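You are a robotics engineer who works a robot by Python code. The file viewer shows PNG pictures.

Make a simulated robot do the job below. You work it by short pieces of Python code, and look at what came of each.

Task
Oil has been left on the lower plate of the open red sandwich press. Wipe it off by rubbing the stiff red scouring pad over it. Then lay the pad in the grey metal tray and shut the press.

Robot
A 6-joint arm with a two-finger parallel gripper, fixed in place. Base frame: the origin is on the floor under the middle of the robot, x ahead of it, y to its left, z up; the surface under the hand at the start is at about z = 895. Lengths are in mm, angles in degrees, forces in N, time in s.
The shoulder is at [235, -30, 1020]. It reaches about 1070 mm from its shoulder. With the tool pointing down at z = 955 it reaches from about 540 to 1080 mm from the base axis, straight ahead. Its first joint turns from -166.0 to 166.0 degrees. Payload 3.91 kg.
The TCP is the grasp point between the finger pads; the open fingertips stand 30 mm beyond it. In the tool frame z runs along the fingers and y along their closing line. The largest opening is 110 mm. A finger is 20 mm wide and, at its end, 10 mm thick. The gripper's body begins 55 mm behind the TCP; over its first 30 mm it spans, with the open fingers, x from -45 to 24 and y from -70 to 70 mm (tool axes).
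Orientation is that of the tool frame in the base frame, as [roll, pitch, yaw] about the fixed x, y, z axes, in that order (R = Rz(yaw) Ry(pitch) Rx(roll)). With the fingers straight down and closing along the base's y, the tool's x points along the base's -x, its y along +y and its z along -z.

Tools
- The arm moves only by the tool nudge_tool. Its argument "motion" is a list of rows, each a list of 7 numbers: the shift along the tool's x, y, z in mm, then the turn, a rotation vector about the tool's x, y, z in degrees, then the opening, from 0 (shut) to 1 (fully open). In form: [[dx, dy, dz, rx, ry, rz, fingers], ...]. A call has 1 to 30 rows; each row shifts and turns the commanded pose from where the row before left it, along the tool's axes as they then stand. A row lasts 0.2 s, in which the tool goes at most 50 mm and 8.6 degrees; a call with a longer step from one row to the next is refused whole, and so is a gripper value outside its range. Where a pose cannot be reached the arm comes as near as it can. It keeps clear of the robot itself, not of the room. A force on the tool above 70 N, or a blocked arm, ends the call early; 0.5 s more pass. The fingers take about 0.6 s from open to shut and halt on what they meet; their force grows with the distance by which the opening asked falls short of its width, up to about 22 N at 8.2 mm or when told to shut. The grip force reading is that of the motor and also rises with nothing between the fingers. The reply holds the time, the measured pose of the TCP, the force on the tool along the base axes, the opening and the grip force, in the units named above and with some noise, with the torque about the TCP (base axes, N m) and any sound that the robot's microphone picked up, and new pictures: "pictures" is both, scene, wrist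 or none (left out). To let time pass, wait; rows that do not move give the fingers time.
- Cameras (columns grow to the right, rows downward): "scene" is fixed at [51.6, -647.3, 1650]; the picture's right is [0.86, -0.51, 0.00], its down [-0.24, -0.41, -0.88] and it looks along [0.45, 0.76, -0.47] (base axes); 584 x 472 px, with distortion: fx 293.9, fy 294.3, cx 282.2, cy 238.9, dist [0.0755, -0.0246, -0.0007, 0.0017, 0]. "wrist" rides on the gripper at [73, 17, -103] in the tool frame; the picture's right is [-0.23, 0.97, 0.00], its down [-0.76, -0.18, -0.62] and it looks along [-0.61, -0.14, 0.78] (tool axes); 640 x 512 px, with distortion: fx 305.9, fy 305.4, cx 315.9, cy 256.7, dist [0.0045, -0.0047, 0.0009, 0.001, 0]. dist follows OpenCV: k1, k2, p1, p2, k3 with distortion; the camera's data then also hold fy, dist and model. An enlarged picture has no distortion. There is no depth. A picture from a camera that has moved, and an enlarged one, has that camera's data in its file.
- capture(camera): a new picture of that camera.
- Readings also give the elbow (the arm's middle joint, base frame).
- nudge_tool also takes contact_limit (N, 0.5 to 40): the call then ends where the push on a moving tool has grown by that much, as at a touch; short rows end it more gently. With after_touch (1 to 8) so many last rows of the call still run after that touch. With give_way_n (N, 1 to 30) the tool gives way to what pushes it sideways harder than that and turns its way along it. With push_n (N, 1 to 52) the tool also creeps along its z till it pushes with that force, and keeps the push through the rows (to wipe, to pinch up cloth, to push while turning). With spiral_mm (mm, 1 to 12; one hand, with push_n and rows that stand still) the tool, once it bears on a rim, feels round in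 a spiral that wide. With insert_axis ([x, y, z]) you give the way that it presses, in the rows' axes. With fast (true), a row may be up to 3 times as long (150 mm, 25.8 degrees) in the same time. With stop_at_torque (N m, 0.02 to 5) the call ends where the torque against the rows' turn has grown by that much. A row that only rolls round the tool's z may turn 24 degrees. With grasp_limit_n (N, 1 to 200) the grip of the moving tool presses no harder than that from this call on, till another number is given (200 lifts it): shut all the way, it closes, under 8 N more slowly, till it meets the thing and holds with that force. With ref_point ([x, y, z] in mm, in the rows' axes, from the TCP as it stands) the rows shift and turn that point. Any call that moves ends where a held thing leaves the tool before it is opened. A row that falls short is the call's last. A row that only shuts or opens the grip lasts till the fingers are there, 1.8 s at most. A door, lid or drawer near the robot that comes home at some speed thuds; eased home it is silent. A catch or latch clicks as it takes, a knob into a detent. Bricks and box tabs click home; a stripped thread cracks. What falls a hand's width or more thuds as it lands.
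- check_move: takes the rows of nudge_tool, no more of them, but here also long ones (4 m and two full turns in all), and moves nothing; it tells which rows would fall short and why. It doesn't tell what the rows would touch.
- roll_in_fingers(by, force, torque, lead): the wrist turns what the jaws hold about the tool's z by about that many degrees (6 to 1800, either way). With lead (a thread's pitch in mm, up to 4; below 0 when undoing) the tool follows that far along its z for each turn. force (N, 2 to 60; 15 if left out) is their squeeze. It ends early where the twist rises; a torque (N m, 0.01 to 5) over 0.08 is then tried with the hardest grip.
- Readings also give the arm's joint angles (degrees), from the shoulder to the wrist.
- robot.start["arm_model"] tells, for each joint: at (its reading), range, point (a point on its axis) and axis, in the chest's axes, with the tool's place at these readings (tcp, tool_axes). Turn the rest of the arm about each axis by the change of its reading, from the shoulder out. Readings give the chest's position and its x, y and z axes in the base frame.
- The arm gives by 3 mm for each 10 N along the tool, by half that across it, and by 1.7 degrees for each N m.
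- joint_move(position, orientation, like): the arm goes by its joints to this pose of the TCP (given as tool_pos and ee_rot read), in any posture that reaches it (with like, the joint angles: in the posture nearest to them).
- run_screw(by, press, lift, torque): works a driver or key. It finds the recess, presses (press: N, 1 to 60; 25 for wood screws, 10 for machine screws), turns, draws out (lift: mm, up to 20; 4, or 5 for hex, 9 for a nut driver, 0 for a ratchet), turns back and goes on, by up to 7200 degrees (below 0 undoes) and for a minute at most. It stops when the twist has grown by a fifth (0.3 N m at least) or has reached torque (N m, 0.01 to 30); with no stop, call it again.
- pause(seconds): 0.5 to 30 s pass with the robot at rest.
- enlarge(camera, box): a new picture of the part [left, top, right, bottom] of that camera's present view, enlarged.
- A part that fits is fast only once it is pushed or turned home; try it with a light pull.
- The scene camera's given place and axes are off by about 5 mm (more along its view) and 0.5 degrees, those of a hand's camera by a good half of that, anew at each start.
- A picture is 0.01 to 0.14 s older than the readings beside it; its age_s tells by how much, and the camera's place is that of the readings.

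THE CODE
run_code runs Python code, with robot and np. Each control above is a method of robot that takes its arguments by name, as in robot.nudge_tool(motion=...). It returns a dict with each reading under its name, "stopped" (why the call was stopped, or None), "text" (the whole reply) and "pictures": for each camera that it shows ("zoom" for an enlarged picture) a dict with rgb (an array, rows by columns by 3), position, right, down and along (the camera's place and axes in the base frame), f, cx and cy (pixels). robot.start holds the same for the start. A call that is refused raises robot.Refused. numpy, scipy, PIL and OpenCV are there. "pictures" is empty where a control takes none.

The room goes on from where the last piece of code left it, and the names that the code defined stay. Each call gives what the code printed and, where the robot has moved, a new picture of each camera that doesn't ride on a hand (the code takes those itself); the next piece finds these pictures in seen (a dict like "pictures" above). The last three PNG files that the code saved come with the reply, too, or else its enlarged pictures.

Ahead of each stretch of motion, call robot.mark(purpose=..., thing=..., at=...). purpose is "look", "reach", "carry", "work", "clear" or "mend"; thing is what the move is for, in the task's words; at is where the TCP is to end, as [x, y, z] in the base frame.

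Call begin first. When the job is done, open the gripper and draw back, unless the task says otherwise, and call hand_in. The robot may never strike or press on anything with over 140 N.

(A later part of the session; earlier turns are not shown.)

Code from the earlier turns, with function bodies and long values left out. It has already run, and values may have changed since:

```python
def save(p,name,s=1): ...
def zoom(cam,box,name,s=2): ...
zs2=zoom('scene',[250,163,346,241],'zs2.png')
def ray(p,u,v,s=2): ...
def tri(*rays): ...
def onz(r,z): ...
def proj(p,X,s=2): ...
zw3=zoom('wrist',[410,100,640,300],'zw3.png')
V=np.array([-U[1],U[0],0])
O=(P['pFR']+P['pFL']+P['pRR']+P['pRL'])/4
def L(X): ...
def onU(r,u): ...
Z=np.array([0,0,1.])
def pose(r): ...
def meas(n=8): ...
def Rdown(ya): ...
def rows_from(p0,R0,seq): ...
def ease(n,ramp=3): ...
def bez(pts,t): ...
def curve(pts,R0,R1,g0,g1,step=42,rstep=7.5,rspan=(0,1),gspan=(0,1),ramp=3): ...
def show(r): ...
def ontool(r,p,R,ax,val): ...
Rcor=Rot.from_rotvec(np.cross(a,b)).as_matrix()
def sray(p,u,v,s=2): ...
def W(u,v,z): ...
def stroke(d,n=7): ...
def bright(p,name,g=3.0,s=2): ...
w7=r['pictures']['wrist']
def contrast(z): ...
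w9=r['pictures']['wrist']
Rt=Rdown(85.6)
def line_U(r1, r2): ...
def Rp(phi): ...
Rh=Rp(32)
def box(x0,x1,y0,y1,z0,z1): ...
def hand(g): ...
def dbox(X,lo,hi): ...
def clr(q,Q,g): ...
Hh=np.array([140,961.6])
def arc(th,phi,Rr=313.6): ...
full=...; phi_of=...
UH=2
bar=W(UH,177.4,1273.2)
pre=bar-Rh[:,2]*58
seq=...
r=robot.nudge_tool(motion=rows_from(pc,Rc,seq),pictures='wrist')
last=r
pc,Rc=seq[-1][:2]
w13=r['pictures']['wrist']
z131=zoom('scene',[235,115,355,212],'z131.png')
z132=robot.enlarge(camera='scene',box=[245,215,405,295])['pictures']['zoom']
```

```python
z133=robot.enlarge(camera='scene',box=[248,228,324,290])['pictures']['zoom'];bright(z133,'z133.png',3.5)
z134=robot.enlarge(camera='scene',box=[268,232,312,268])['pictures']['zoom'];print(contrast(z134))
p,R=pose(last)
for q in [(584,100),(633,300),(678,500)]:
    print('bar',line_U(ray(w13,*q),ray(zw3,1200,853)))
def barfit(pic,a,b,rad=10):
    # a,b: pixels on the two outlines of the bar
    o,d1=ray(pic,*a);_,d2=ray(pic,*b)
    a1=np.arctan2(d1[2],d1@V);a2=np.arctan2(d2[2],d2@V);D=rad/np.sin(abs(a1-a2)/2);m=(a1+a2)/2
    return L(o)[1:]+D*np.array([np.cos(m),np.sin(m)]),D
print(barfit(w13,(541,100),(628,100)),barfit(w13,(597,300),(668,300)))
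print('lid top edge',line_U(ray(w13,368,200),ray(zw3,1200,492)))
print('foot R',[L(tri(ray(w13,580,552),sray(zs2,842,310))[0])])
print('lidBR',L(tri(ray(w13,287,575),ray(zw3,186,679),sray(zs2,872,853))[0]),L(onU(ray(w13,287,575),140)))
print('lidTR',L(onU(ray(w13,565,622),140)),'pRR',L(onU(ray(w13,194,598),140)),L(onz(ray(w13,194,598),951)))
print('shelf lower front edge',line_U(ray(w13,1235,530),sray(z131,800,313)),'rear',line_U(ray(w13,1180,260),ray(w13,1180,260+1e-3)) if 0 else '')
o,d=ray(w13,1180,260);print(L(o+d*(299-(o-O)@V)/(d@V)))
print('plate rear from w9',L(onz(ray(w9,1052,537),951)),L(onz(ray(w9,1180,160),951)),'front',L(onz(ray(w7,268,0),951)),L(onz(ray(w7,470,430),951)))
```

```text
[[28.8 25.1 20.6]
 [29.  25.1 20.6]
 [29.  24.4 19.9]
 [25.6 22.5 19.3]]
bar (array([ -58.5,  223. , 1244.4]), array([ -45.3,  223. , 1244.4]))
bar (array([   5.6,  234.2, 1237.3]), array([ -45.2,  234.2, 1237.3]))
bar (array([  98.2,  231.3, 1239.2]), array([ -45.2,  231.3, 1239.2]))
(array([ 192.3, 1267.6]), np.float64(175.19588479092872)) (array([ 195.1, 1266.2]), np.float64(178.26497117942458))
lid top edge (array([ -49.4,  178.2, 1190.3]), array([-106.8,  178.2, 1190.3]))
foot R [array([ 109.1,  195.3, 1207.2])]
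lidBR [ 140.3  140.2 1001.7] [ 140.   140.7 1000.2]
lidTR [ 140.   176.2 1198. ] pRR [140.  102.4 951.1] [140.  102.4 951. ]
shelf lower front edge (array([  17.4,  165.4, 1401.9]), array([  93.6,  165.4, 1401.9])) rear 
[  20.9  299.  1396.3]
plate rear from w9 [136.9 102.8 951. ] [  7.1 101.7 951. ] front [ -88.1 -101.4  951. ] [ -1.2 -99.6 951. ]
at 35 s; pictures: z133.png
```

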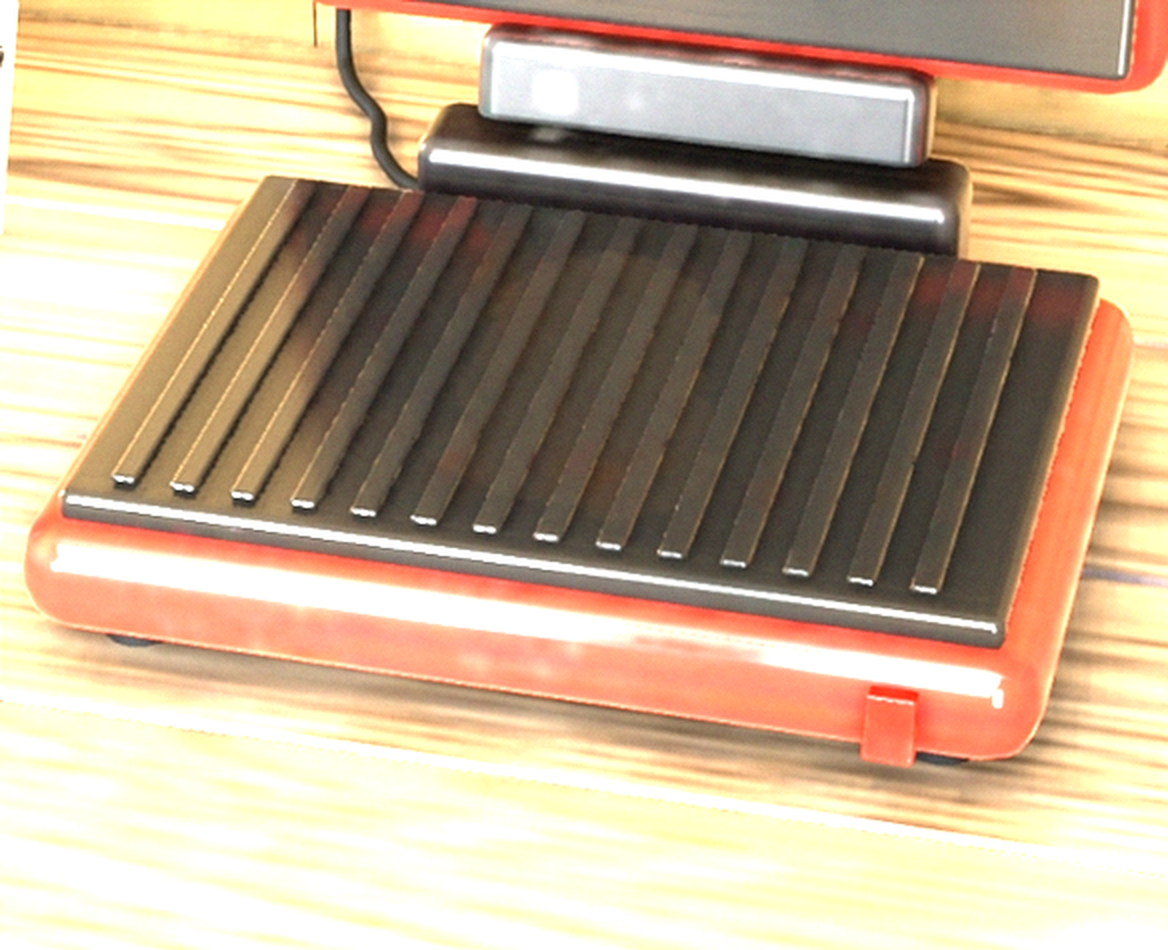

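```python
z135=zoom('wrist',[250,230,370,326],'z135.png')
for u in (104,106,108):
    print(u,[L(onU(ray(w13,*q),u))[1:] for q in [(600,552),(630,557),(650,560)]])
o,d=ray(w13,633,300)
for v in (190,195,200,205): print(v,L(o+d*(v-(o-O)@V)/(d@V)))
for q in [(565,622),(287,575)]: print(L(onU(ray(w13,*q),138)))
print(L(tri(ray(w13,565,622),sray(zs2,917,345))[0]))
# scene camera check against the lower fingertip now
pp=p+R@np.array([0,-40,29]);d=Rcor.T@(pp-z131['position']);print(proj(z131,z131['position']+d))
for nm,q,u in [('lidTL',(226,287),-135),('lidTR',(917,345),141),('lidBL',(209,779),-135),('lidBR',(872,853),141)]:
    print(nm,L(onU(sray(zs2,*q),u)))
```

```text
z135.png (512, 640, 3) 1628.2 351.4 142.6
104 [array([ 194.4, 1218.1]), array([ 196.1, 1233.2]), array([ 197.4, 1242.8])]
106 [array([ 196.1, 1216.3]), array([ 197.8, 1231.6]), array([ 199.1, 1241.3])]
108 [array([ 197.7, 1214.5]), array([ 199.4, 1230. ]), array([ 200.7, 1239.8])]
190 [ -13.   190.  1270.1]
195 [ -10.9  195.  1266.4]
200 [  -8.8  200.  1262.7]
205 [  -6.7  205.  1259. ]
[ 138.   175.  1199.6]
[ 138.   139.8 1003.7]
[ 140.6  176.7 1201.3]
[575.5 642.5]
lidTL [-135.   181.8 1202.4]
lidTR [ 141.   188.7 1200.1]
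lidBL [-135.   144.3 1001.4]
lidBR [141.  160.  994.6]
at 35 s; pictures: z135.png
```

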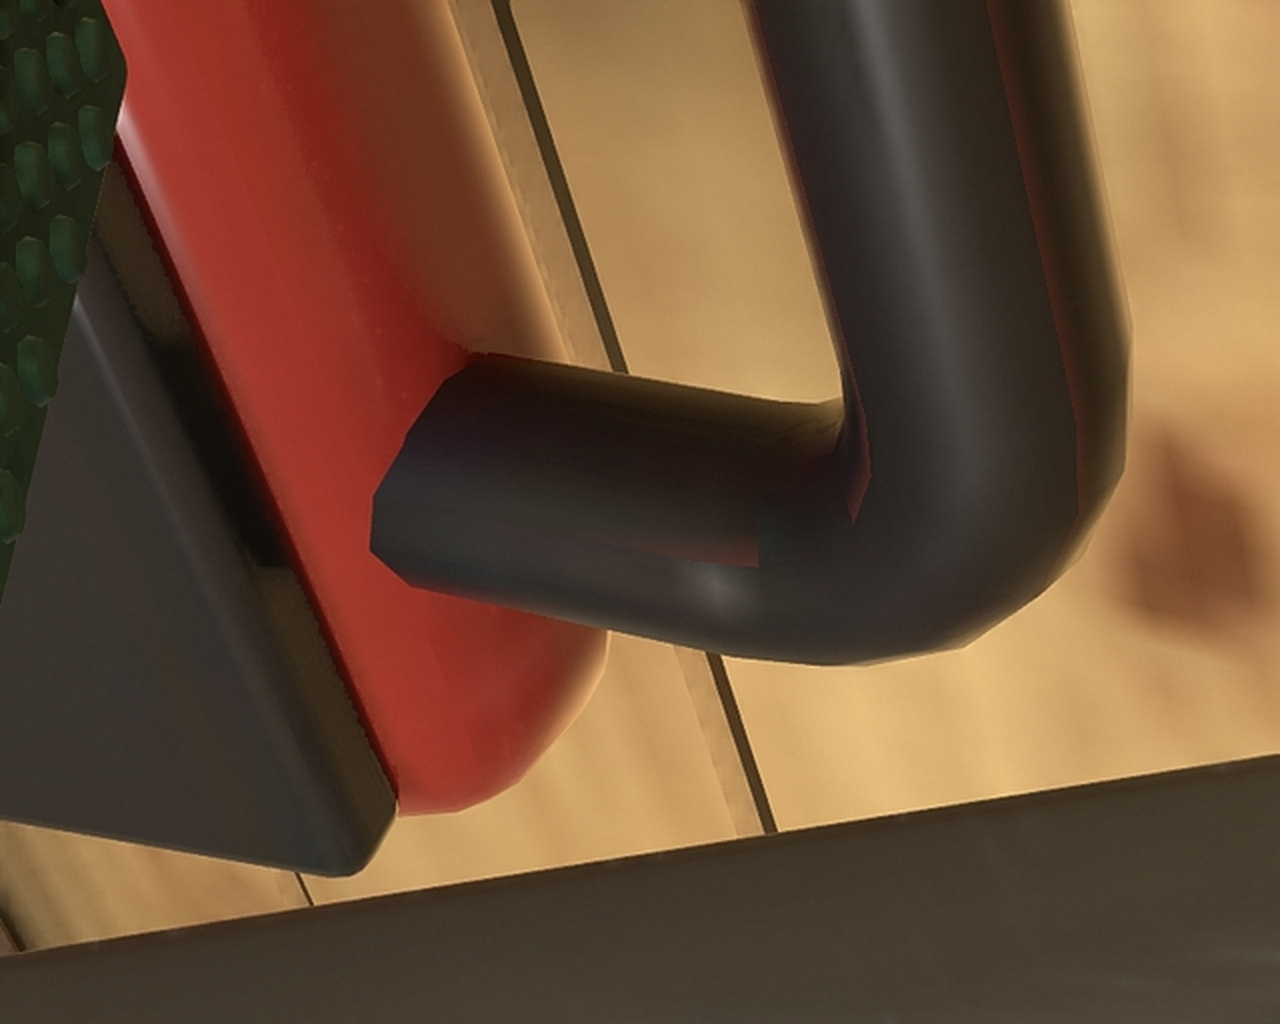

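```python
bar=W(UH,202.5,1261)
gp=bar-Rh[:,2]*4
seq=curve([pc,gp],Rc,Rh,0.36,0.36,step=20,ramp=2)
robot.mark(purpose='reach',thing='handle of the sandwich press lid',at=gp.round(0).tolist())
r=robot.nudge_tool(motion=rows_from(pc,Rc,seq),pictures='wrist');show(r);last=r
pc,Rc=seq[-1][:2];print(L(pc),L(pose(r)[0]))
w14=r['pictures']['wrist'];save(w14,'w14.png',2)
```

```text
clock: 36.6
tool_pos: [815.7, 495.5, 1262.8]
ee_rot: [122.3, 0.2, 134.9]
contact_force: [-1.0, -0.4, -0.1]
torque: [0.03, 0.0, 0.03]
opening: 39.6
grasp_force: 0.1
joint angles: [-41.4, 19.1, 0.0, 81.8, 7.8, 21.5, 80.7]
elbow: [368.6, 89.0, 1409.2]
joints allow a turn about the tool's z of: [90.0, -250.0]
chest position: [235.4, -0.5, 1019.2]
chest axes: [[1.0, -0.0001, -0.0001], [0.0001, 1.0, -0.0001], [0.0001, 0.0001, 1.0]]
[   2.   199.1 1263.1] [   0.8  199.8 1262.8]
at 37 s; pictures: scene, w14.png
```

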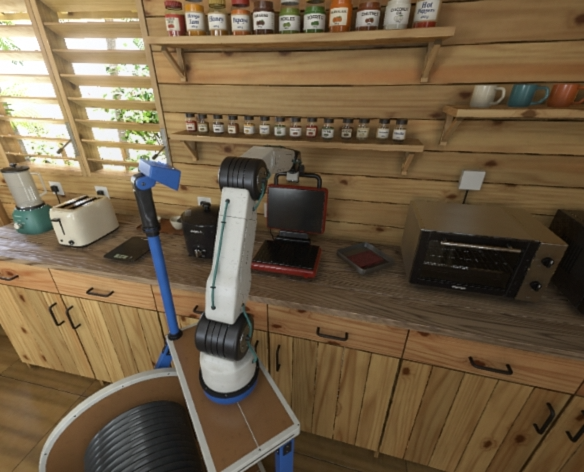

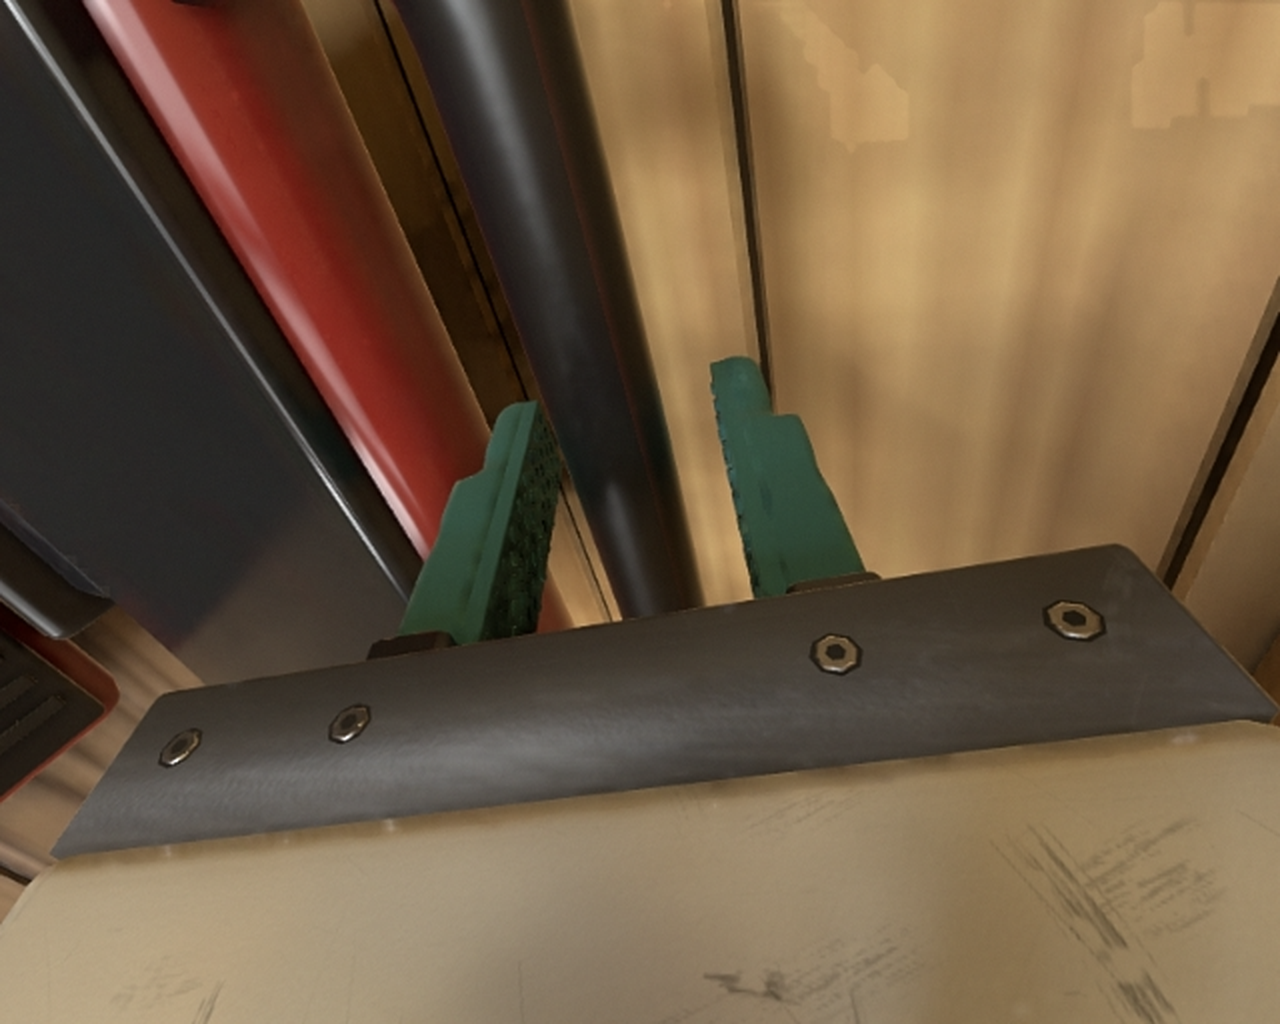

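```python
for rad in (10,11): print(rad,barfit(w14,(474,200),(613,200),rad),barfit(w14,(583,500),(680,500),rad),barfit(w13,(541,100),(628,100),rad),barfit(w13,(597,300),(668,300),rad))
r=robot.nudge_tool(motion=[[0,0,0,0,0,0,0]],grasp_limit_n=12,pictures='wrist');show(r);last=r
print(L(pose(r)[0]))
w15=r['pictures']['wrist'];save(w15,'w15.png',2)
```

```text
10 (array([ 199.8, 1262.1]), np.float64(102.97084416457163)) (array([ 202.6, 1259.8]), np.float64(106.5659982895894)) (array([ 192.3, 1267.6]), np.float64(175.19588479092872)) (array([ 195.1, 1266.2]), np.float64(178.26497117942458))
11 (array([ 207.5, 1255.2]), np.float64(113.2679285810288)) (array([ 210.6, 1252.8]), np.float64(117.22259811854833)) (array([ 206.3, 1257.1]), np.float64(192.7154732700216)) (array([ 209.4, 1255.6]), np.float64(196.09146829736704))
clock: 37.9
tool_pos: [815.4, 495.0, 1261.4]
ee_rot: [122.3, 0.0, 134.8]
contact_force: [-2.2, -3.0, 0.5]
mean force: [-0.56, -0.36, -0.24]
torque: [0.06, 0.07, -0.05]
opening: 22.2
grasp_force: 11.5
joint angles: [-41.3, 19.1, 0.0, 82.0, 8.0, 21.5, 80.7]
elbow: [368.6, 89.0, 1409.2]
joints allow a turn about the tool's z of: [90.0, -250.0]
chest position: [235.4, -0.6, 1019.2]
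chest axes: [[1.0, -0.0001, -0.0001], [0.0001, 1.0, 0.0], [0.0001, 0.0, 1.0]]
[   0.9  199.2 1261.4]
at 38 s; pictures: scene, w15.png
```

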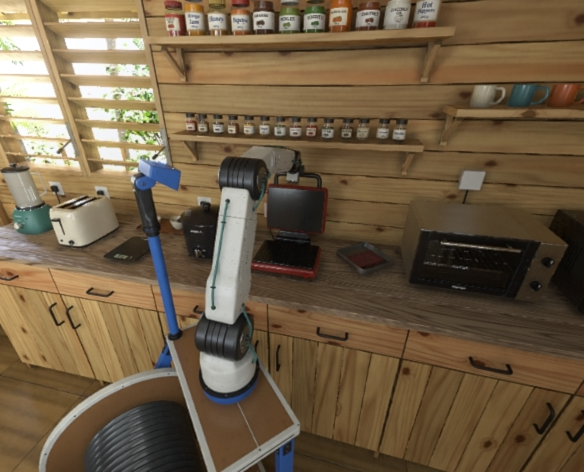

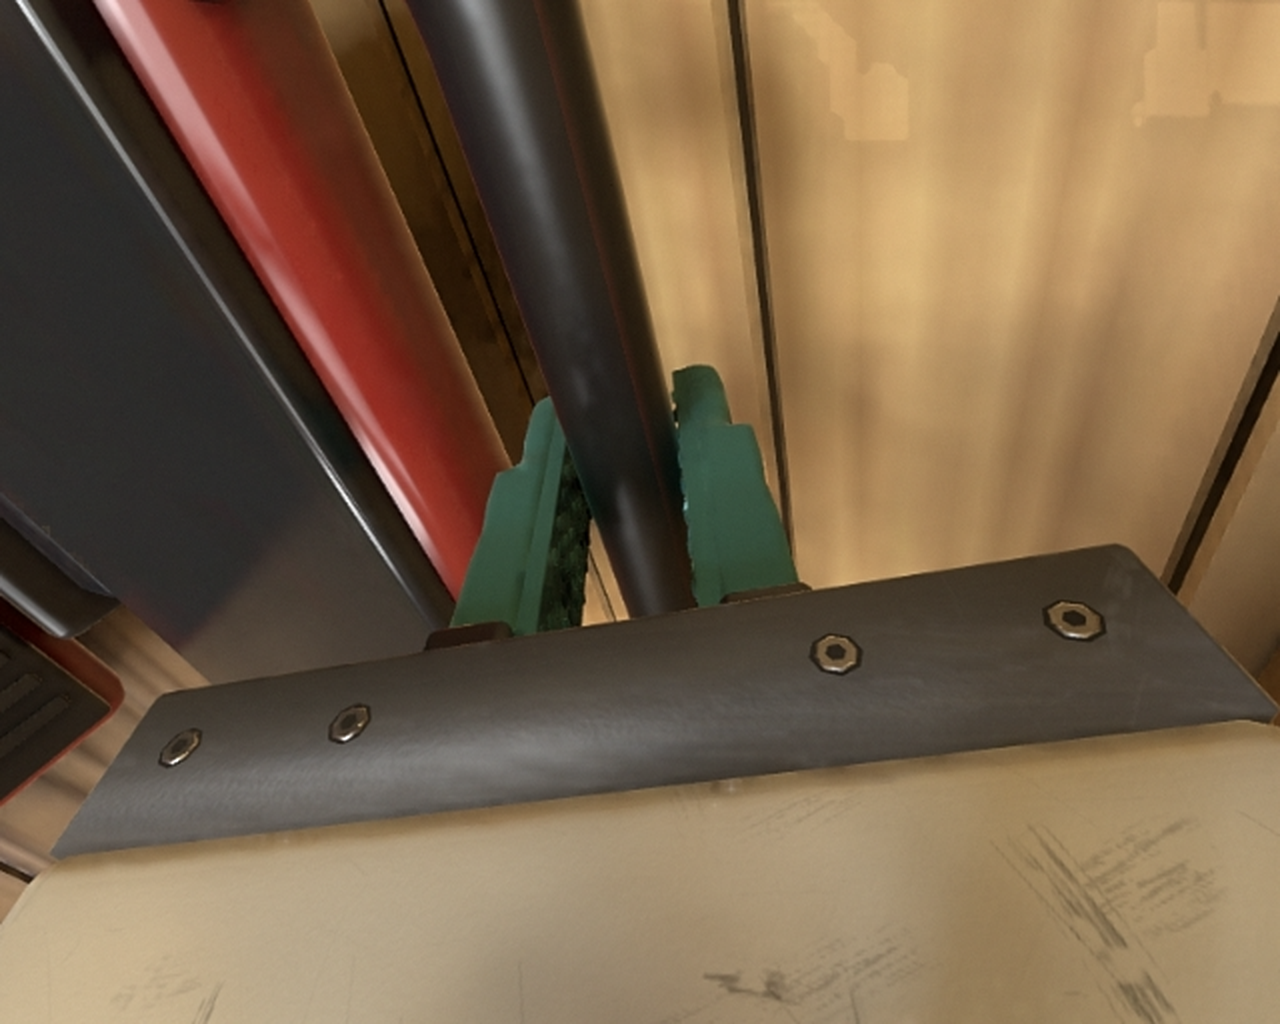

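```python
Hh=np.array([141.6,962.]);b0=L(pc+Rh[:,2]*12)[1:];print(b0)
Rr=np.linalg.norm(b0-Hh);th0=np.degrees(np.arctan2(b0[1]-Hh[1],Hh[0]-b0[0]));print(Rr,th0)
def lidpose(th):
    phi=np.interp(th,[2,25,55,th0],[61,50,39,32]);off=np.interp(th,[50,th0],[5,12]);a=np.radians(th);Q=Rp(phi)
    return W(UH,Hh[0]-Rr*np.cos(a),Hh[1]+Rr*np.sin(a))-Q[:,2]*off,Q,0.
seq=[lidpose(th0+(50-th0)*e) for e in ease(12,3)]
ck=robot.check_move(motion=rows_from(pc,Rc,seq+[lidpose(t) for t in np.linspace(46,0,13)]))['text'];print(ck)
if 'every row is in reach' in ck:
    robot.mark(purpose='work',thing='lid of the sandwich press',at=lidpose(3)[0].round(0).tolist())
    r=robot.nudge_tool(motion=rows_from(pc,Rc,seq),pictures='wrist');show(r);last=r
    pc,Rc=seq[-1][:2];print(L(pc),L(pose(r)[0]))
    w16=r['pictures']['wrist'];save(w16,'w16.png',2)
    z161=zoom('scene',[238,215,334,293],'z161.png')
    z162=zoom('scene',[210,160,380,298],'z162.png')
```

```text
[ 209.3 1256.8]
302.4318341458174 102.93235115446471
every row is in reach
clock: 40.8
tool_pos: [634.1, 313.4, 1197.5]
ee_rot: [131.0, 0.1, 135.0]
contact_force: [-0.5, -2.4, -0.1]
torque: [0.05, -0.08, -0.02]
opening: 22.2
grasp_force: 10.3
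joint angles: [-39.1, -11.3, 0.0, 122.6, 12.5, 20.3, 74.4]
elbow: [200.8, -56.9, 1447.2]
joints allow a turn about the tool's z of: [100.0, -250.0]
chest position: [235.4, -0.6, 1019.2]
chest axes: [[1.0, 0.0001, -0.0001], [-0.0001, 1.0, 0.0001], [0.0001, -0.0001, 1.0]]
[   2.   -56.6 1196.9] [   2.3  -57.4 1197.5]
z161.png (475, 584, 3) 1791.1 269.1 145.7
z162.png (475, 584, 3) 1016.6 248.9 271.0
at 41 s; pictures: scene, w16.png, z161.png, z162.png
```

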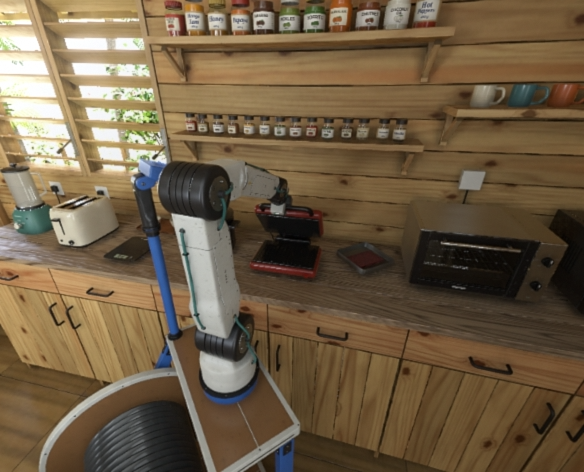

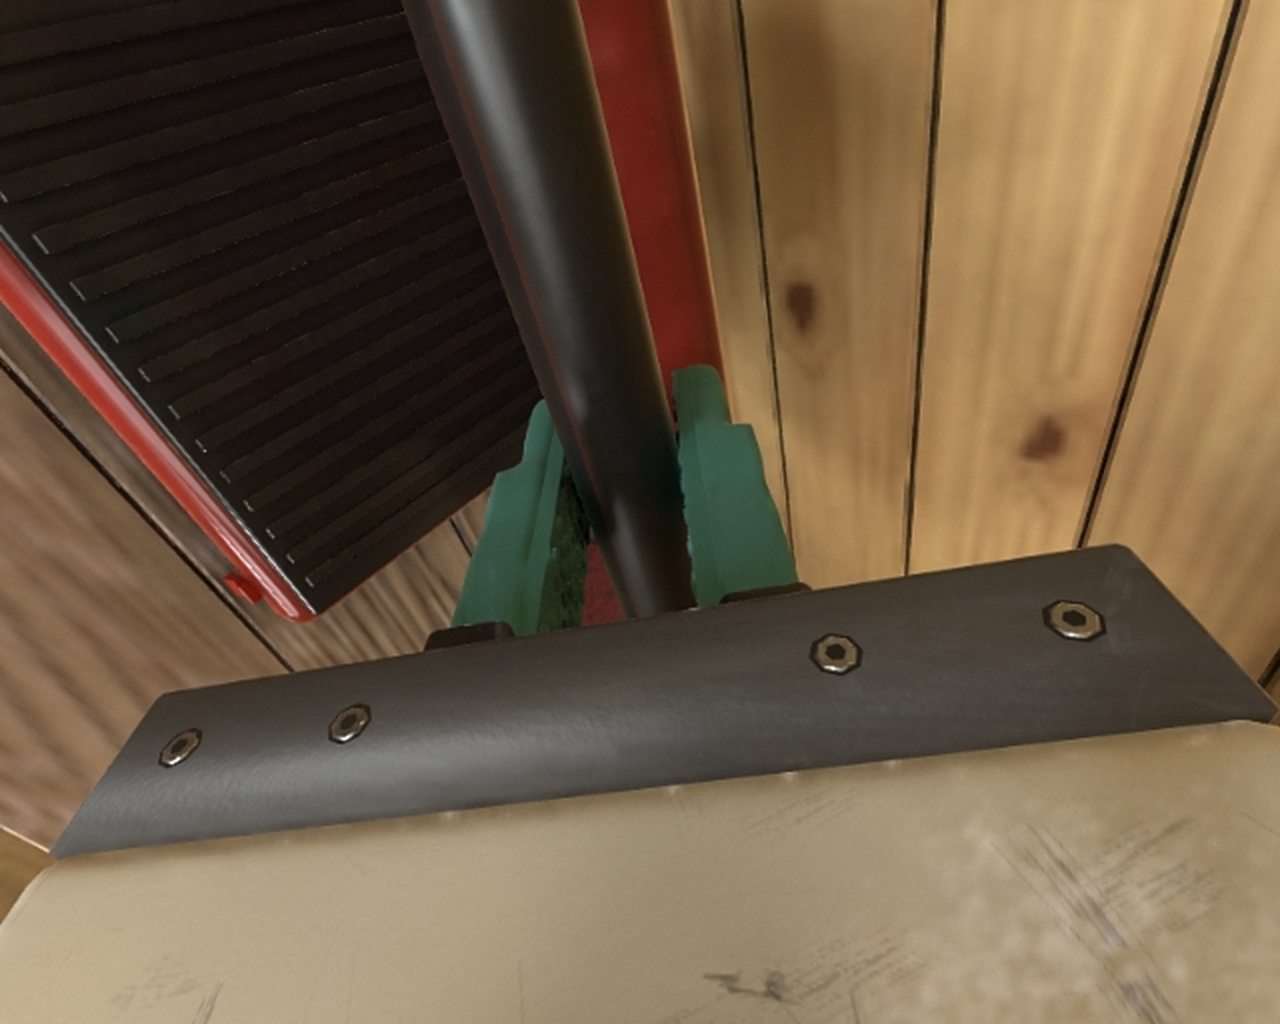

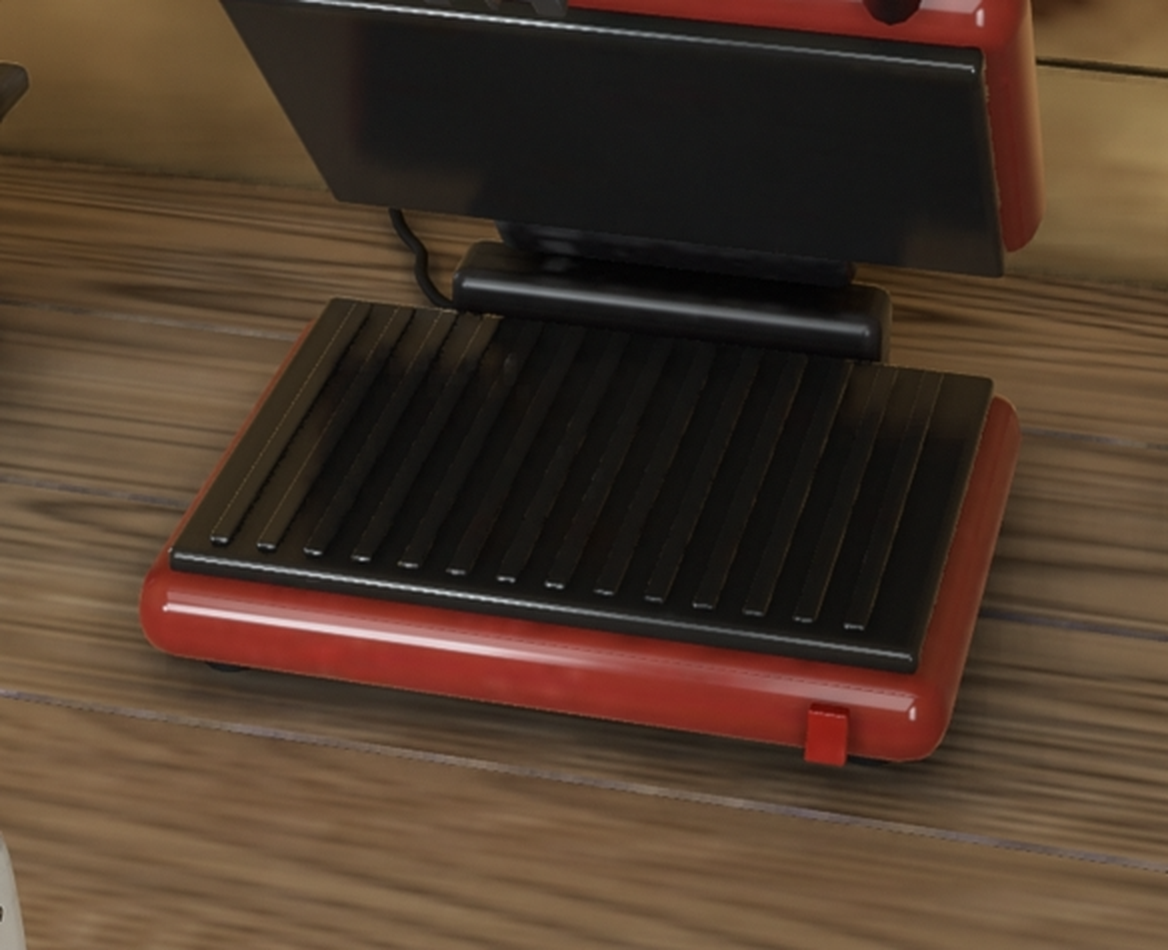

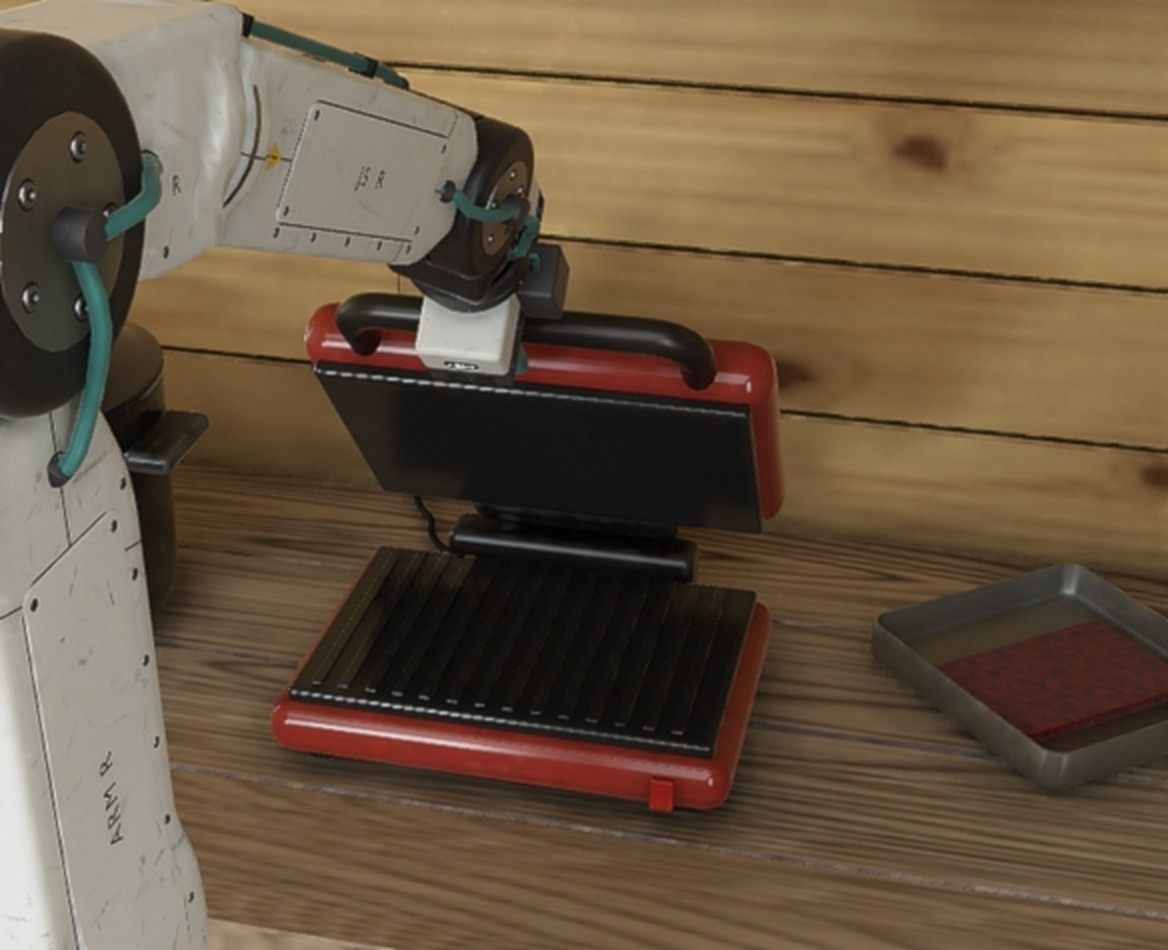

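```python
p,R=pose(last)
for a,b in [((480,200),(624,200)),((553,400),(669,400))]:
    c,D=barfit(w16,a,b,11);print(c,R.T@(W(UH,*c)-p),np.linalg.norm(c-Hh))
for a,b in [((484,200),(623,200)),((555,400),(667,400))]:
    c,D=barfit(w15,a,b,11);print(c,np.linalg.norm(c-Hh))
z163=robot.enlarge(camera='wrist',box=[0,0,400,320])['pictures']['zoom'];bright(z163,'z163.png',3)
z164=robot.enlarge(camera='scene',box=[248,228,324,290])['pictures']['zoom'];bright(z164,'z164.png',4)
```

```text
[ -54.2 1195.2] [0.3 0.3 3.9] 304.5145095612244
[ -53.2 1194.5] [0.3 0.5 5.2] 303.2937096961413
[ 207.2 1256.6] 301.82188036744327
[ 208.3 1255.9] 301.3870359783679
at 41 s; pictures: z163.png, z164.png
```

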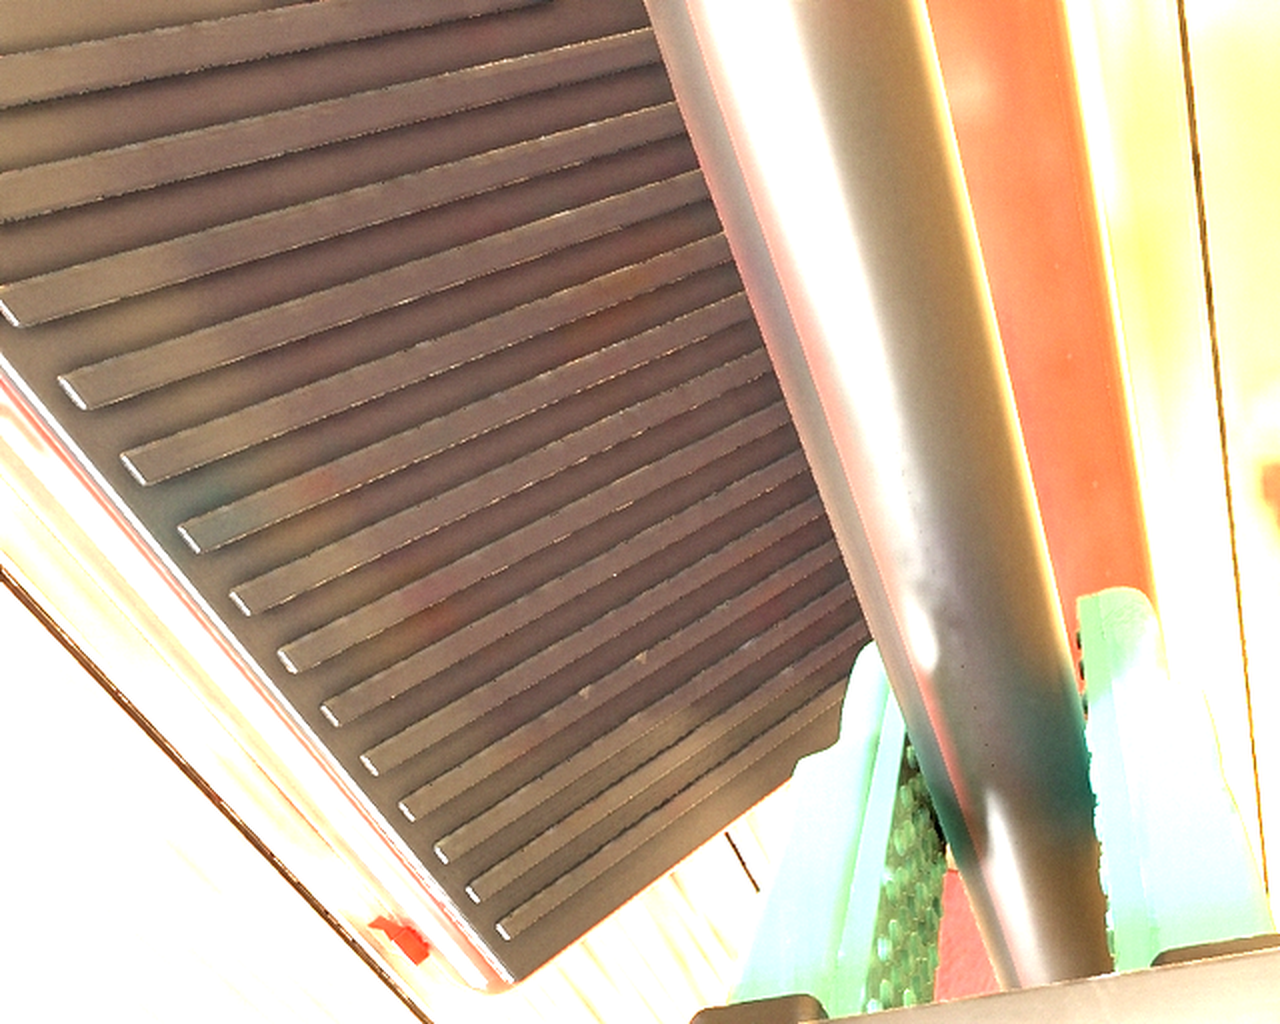

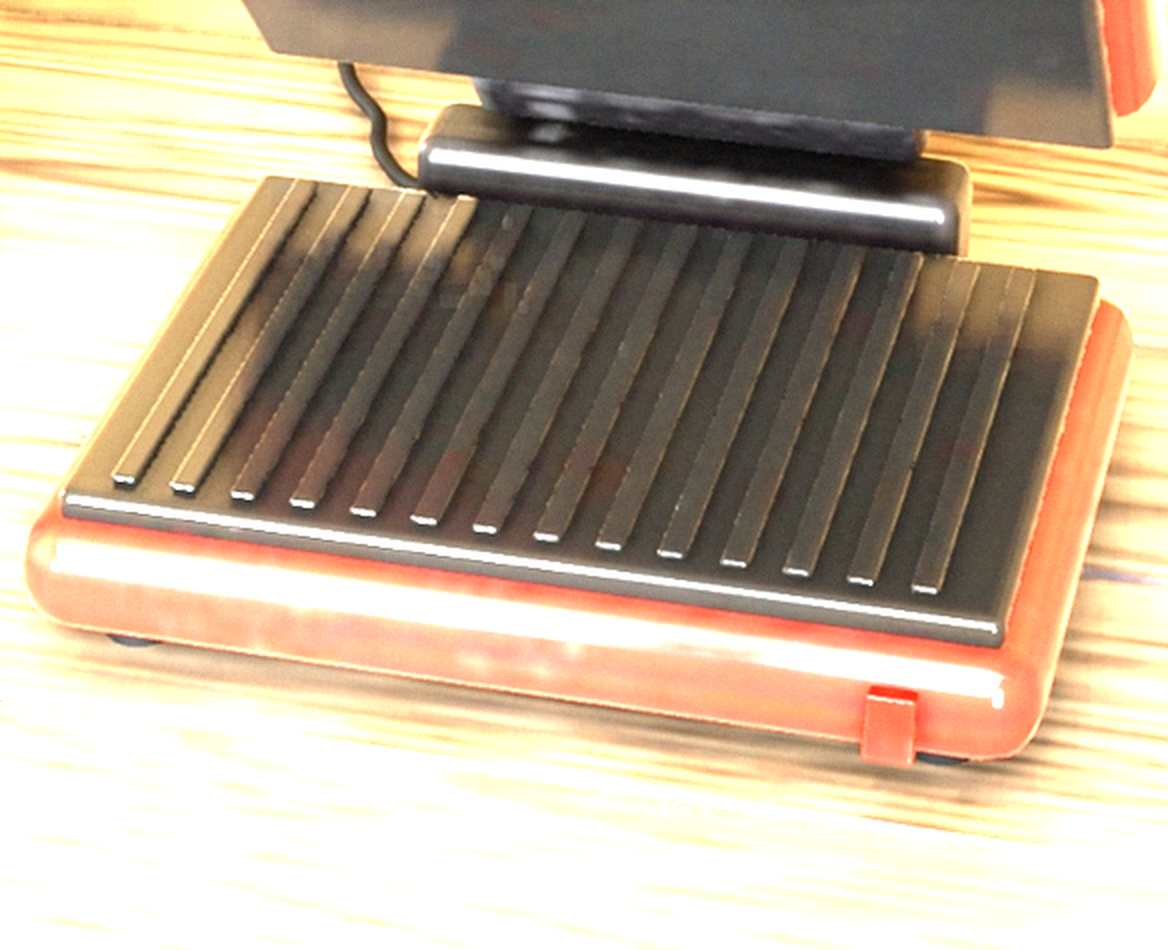

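```python
def lidpose(th):
    phi=np.interp(th,[2,25,55,th0],[62,50,39,32]);off=5;a=np.radians(th);Q=Rp(phi);rr=Rr+np.interp(th,[10,50],[2,0])
    return W(UH,Hh[0]-rr*np.cos(a),Hh[1]+rr*np.sin(a))-Q[:,2]*off,Q,0.
seq=[lidpose(50+(6.5-50)*e) for e in ease(11,3)]
r=robot.nudge_tool(motion=rows_from(pc,Rc,seq),pictures='wrist');show(r);last=r
pc,Rc=seq[-1][:2];print(L(pc),L(pose(r)[0]))
w17=r['pictures']['wrist'];save(w17,'w17.png',2)
z171=zoom('scene',[238,215,334,293],'z171.png')
```

```text
clock: 43.4
tool_pos: [557.4, 238.6, 999.9]
ee_rot: [149.4, 0.3, 135.0]
contact_force: [-2.3, -1.6, -3.9]
torque: [-0.03, -0.14, 0.05]
opening: 22.2
grasp_force: 11.2
joint angles: [-38.3, -7.8, 0.0, 142.8, 12.4, 14.8, 72.0]
elbow: [222.6, -40.2, 1452.3]
joints allow a turn about the tool's z of: [100.0, -240.0]
chest position: [235.4, -0.6, 1019.2]
chest axes: [[1.0, 0.0, -0.0001], [0.0, 1.0, 0.0], [0.0001, 0.0, 1.0]]
[   2.  -163.4 1000.8] [   1.4 -164.5  999.9]
z171.png (475, 584, 3) 1791.1 269.1 145.7
at 43 s; pictures: scene, w17.png, z171.png
```

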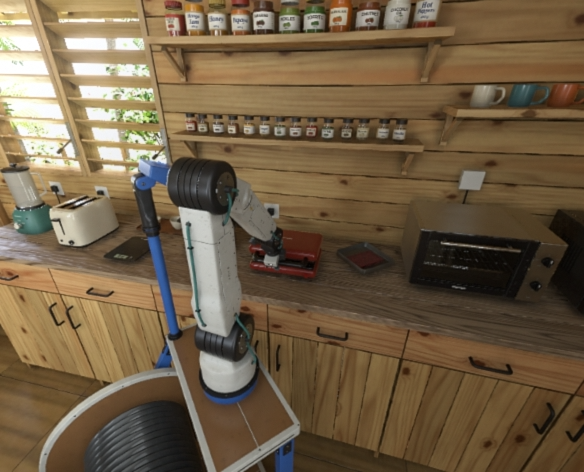

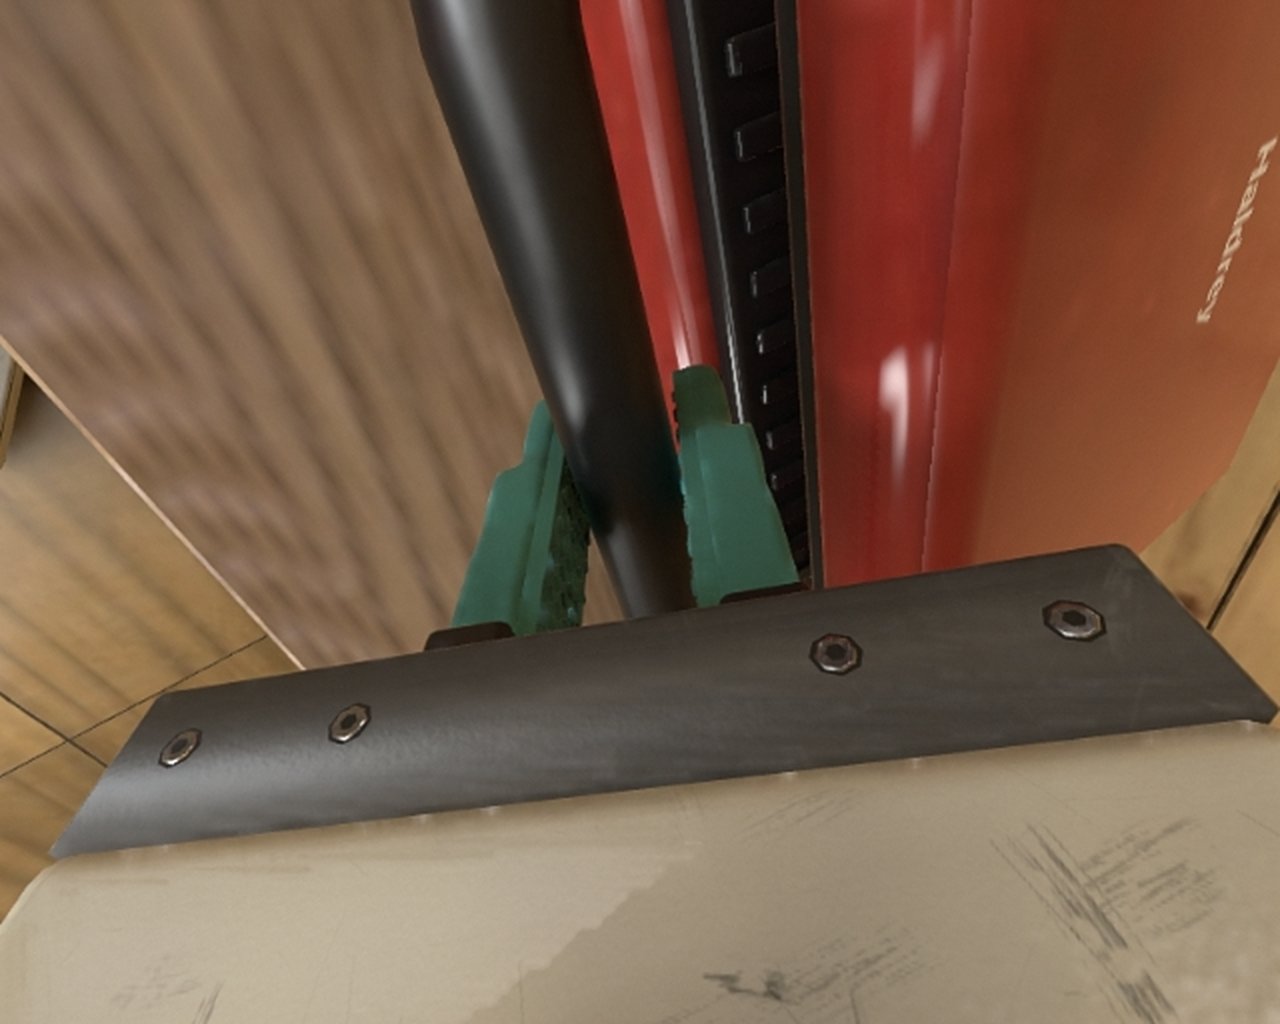

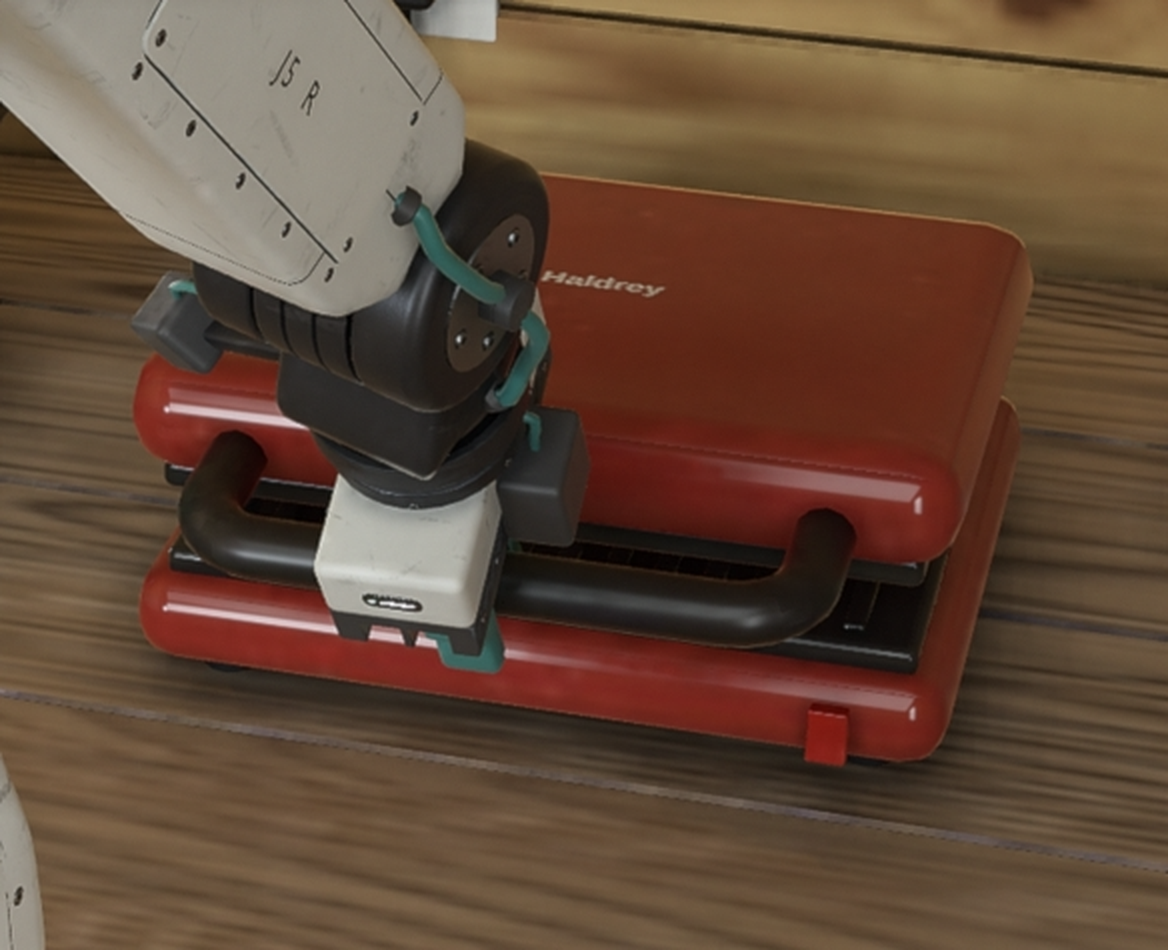

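```python
def lidpose2(th):
    phi=np.interp(th,[-2,2,25],[64,62,50]);a=np.radians(th);Q=Rp(phi);rr=Rr+np.interp(th,[0,6.5],[1,2])
    return W(UH,Hh[0]-rr*np.cos(a),Hh[1]+rr*np.sin(a))-Q[:,2]*5,Q,0.
seq=[lidpose2(t) for t in np.linspace(6.5,-1.8,13)[1:]]
ck=robot.check_move(motion=rows_from(pc,Rc,seq))['text'];print(ck)
if 'every row is in reach' in ck:
    r=robot.nudge_tool(motion=rows_from(pc,Rc,seq),contact_limit=8,pictures='wrist');show(r);last=r
    print(L(pose(r)[0]))
    w18=r['pictures']['wrist'];save(w18,'w18.png',2)
    z181=zoom('scene',[238,215,334,293],'z181.png')
    z182=zoom('scene',[290,250,326,280],'z182.png')
```

```text
every row is in reach
clock: 45.4
tool_pos: [556.8, 238.2, 982.9]
ee_rot: [152.0, 0.4, 135.0]
contact_force: [0.0, -2.4, -0.3]
torque: [-0.08, -0.17, 0.15]
opening: 22.2
grasp_force: 10.9
joint angles: [-38.5, -5.2, 0.0, 142.7, 10.8, 14.9, 73.6]
elbow: [237.1, -27.9, 1452.2]
joints allow a turn about the tool's z of: [100.0, -240.0]
chest position: [235.4, -0.6, 1019.2]
chest axes: [[1.0, -0.0001, -0.0001], [0.0001, 1.0, 0.0], [0.0001, 0.0, 1.0]]
stopped in row 8: the force on the tool changed by as much as was asked; the commanded pose now lies on the row's line, as far along as the tool got
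[   1.2 -165.2  982.9]
z181.png (475, 584, 3) 1791.1 269.1 145.7
z182.png (475, 584, 3) 4664.5 -116.7 -176.3
at 45 s; pictures: scene, w18.png, z181.png, z182.png
```

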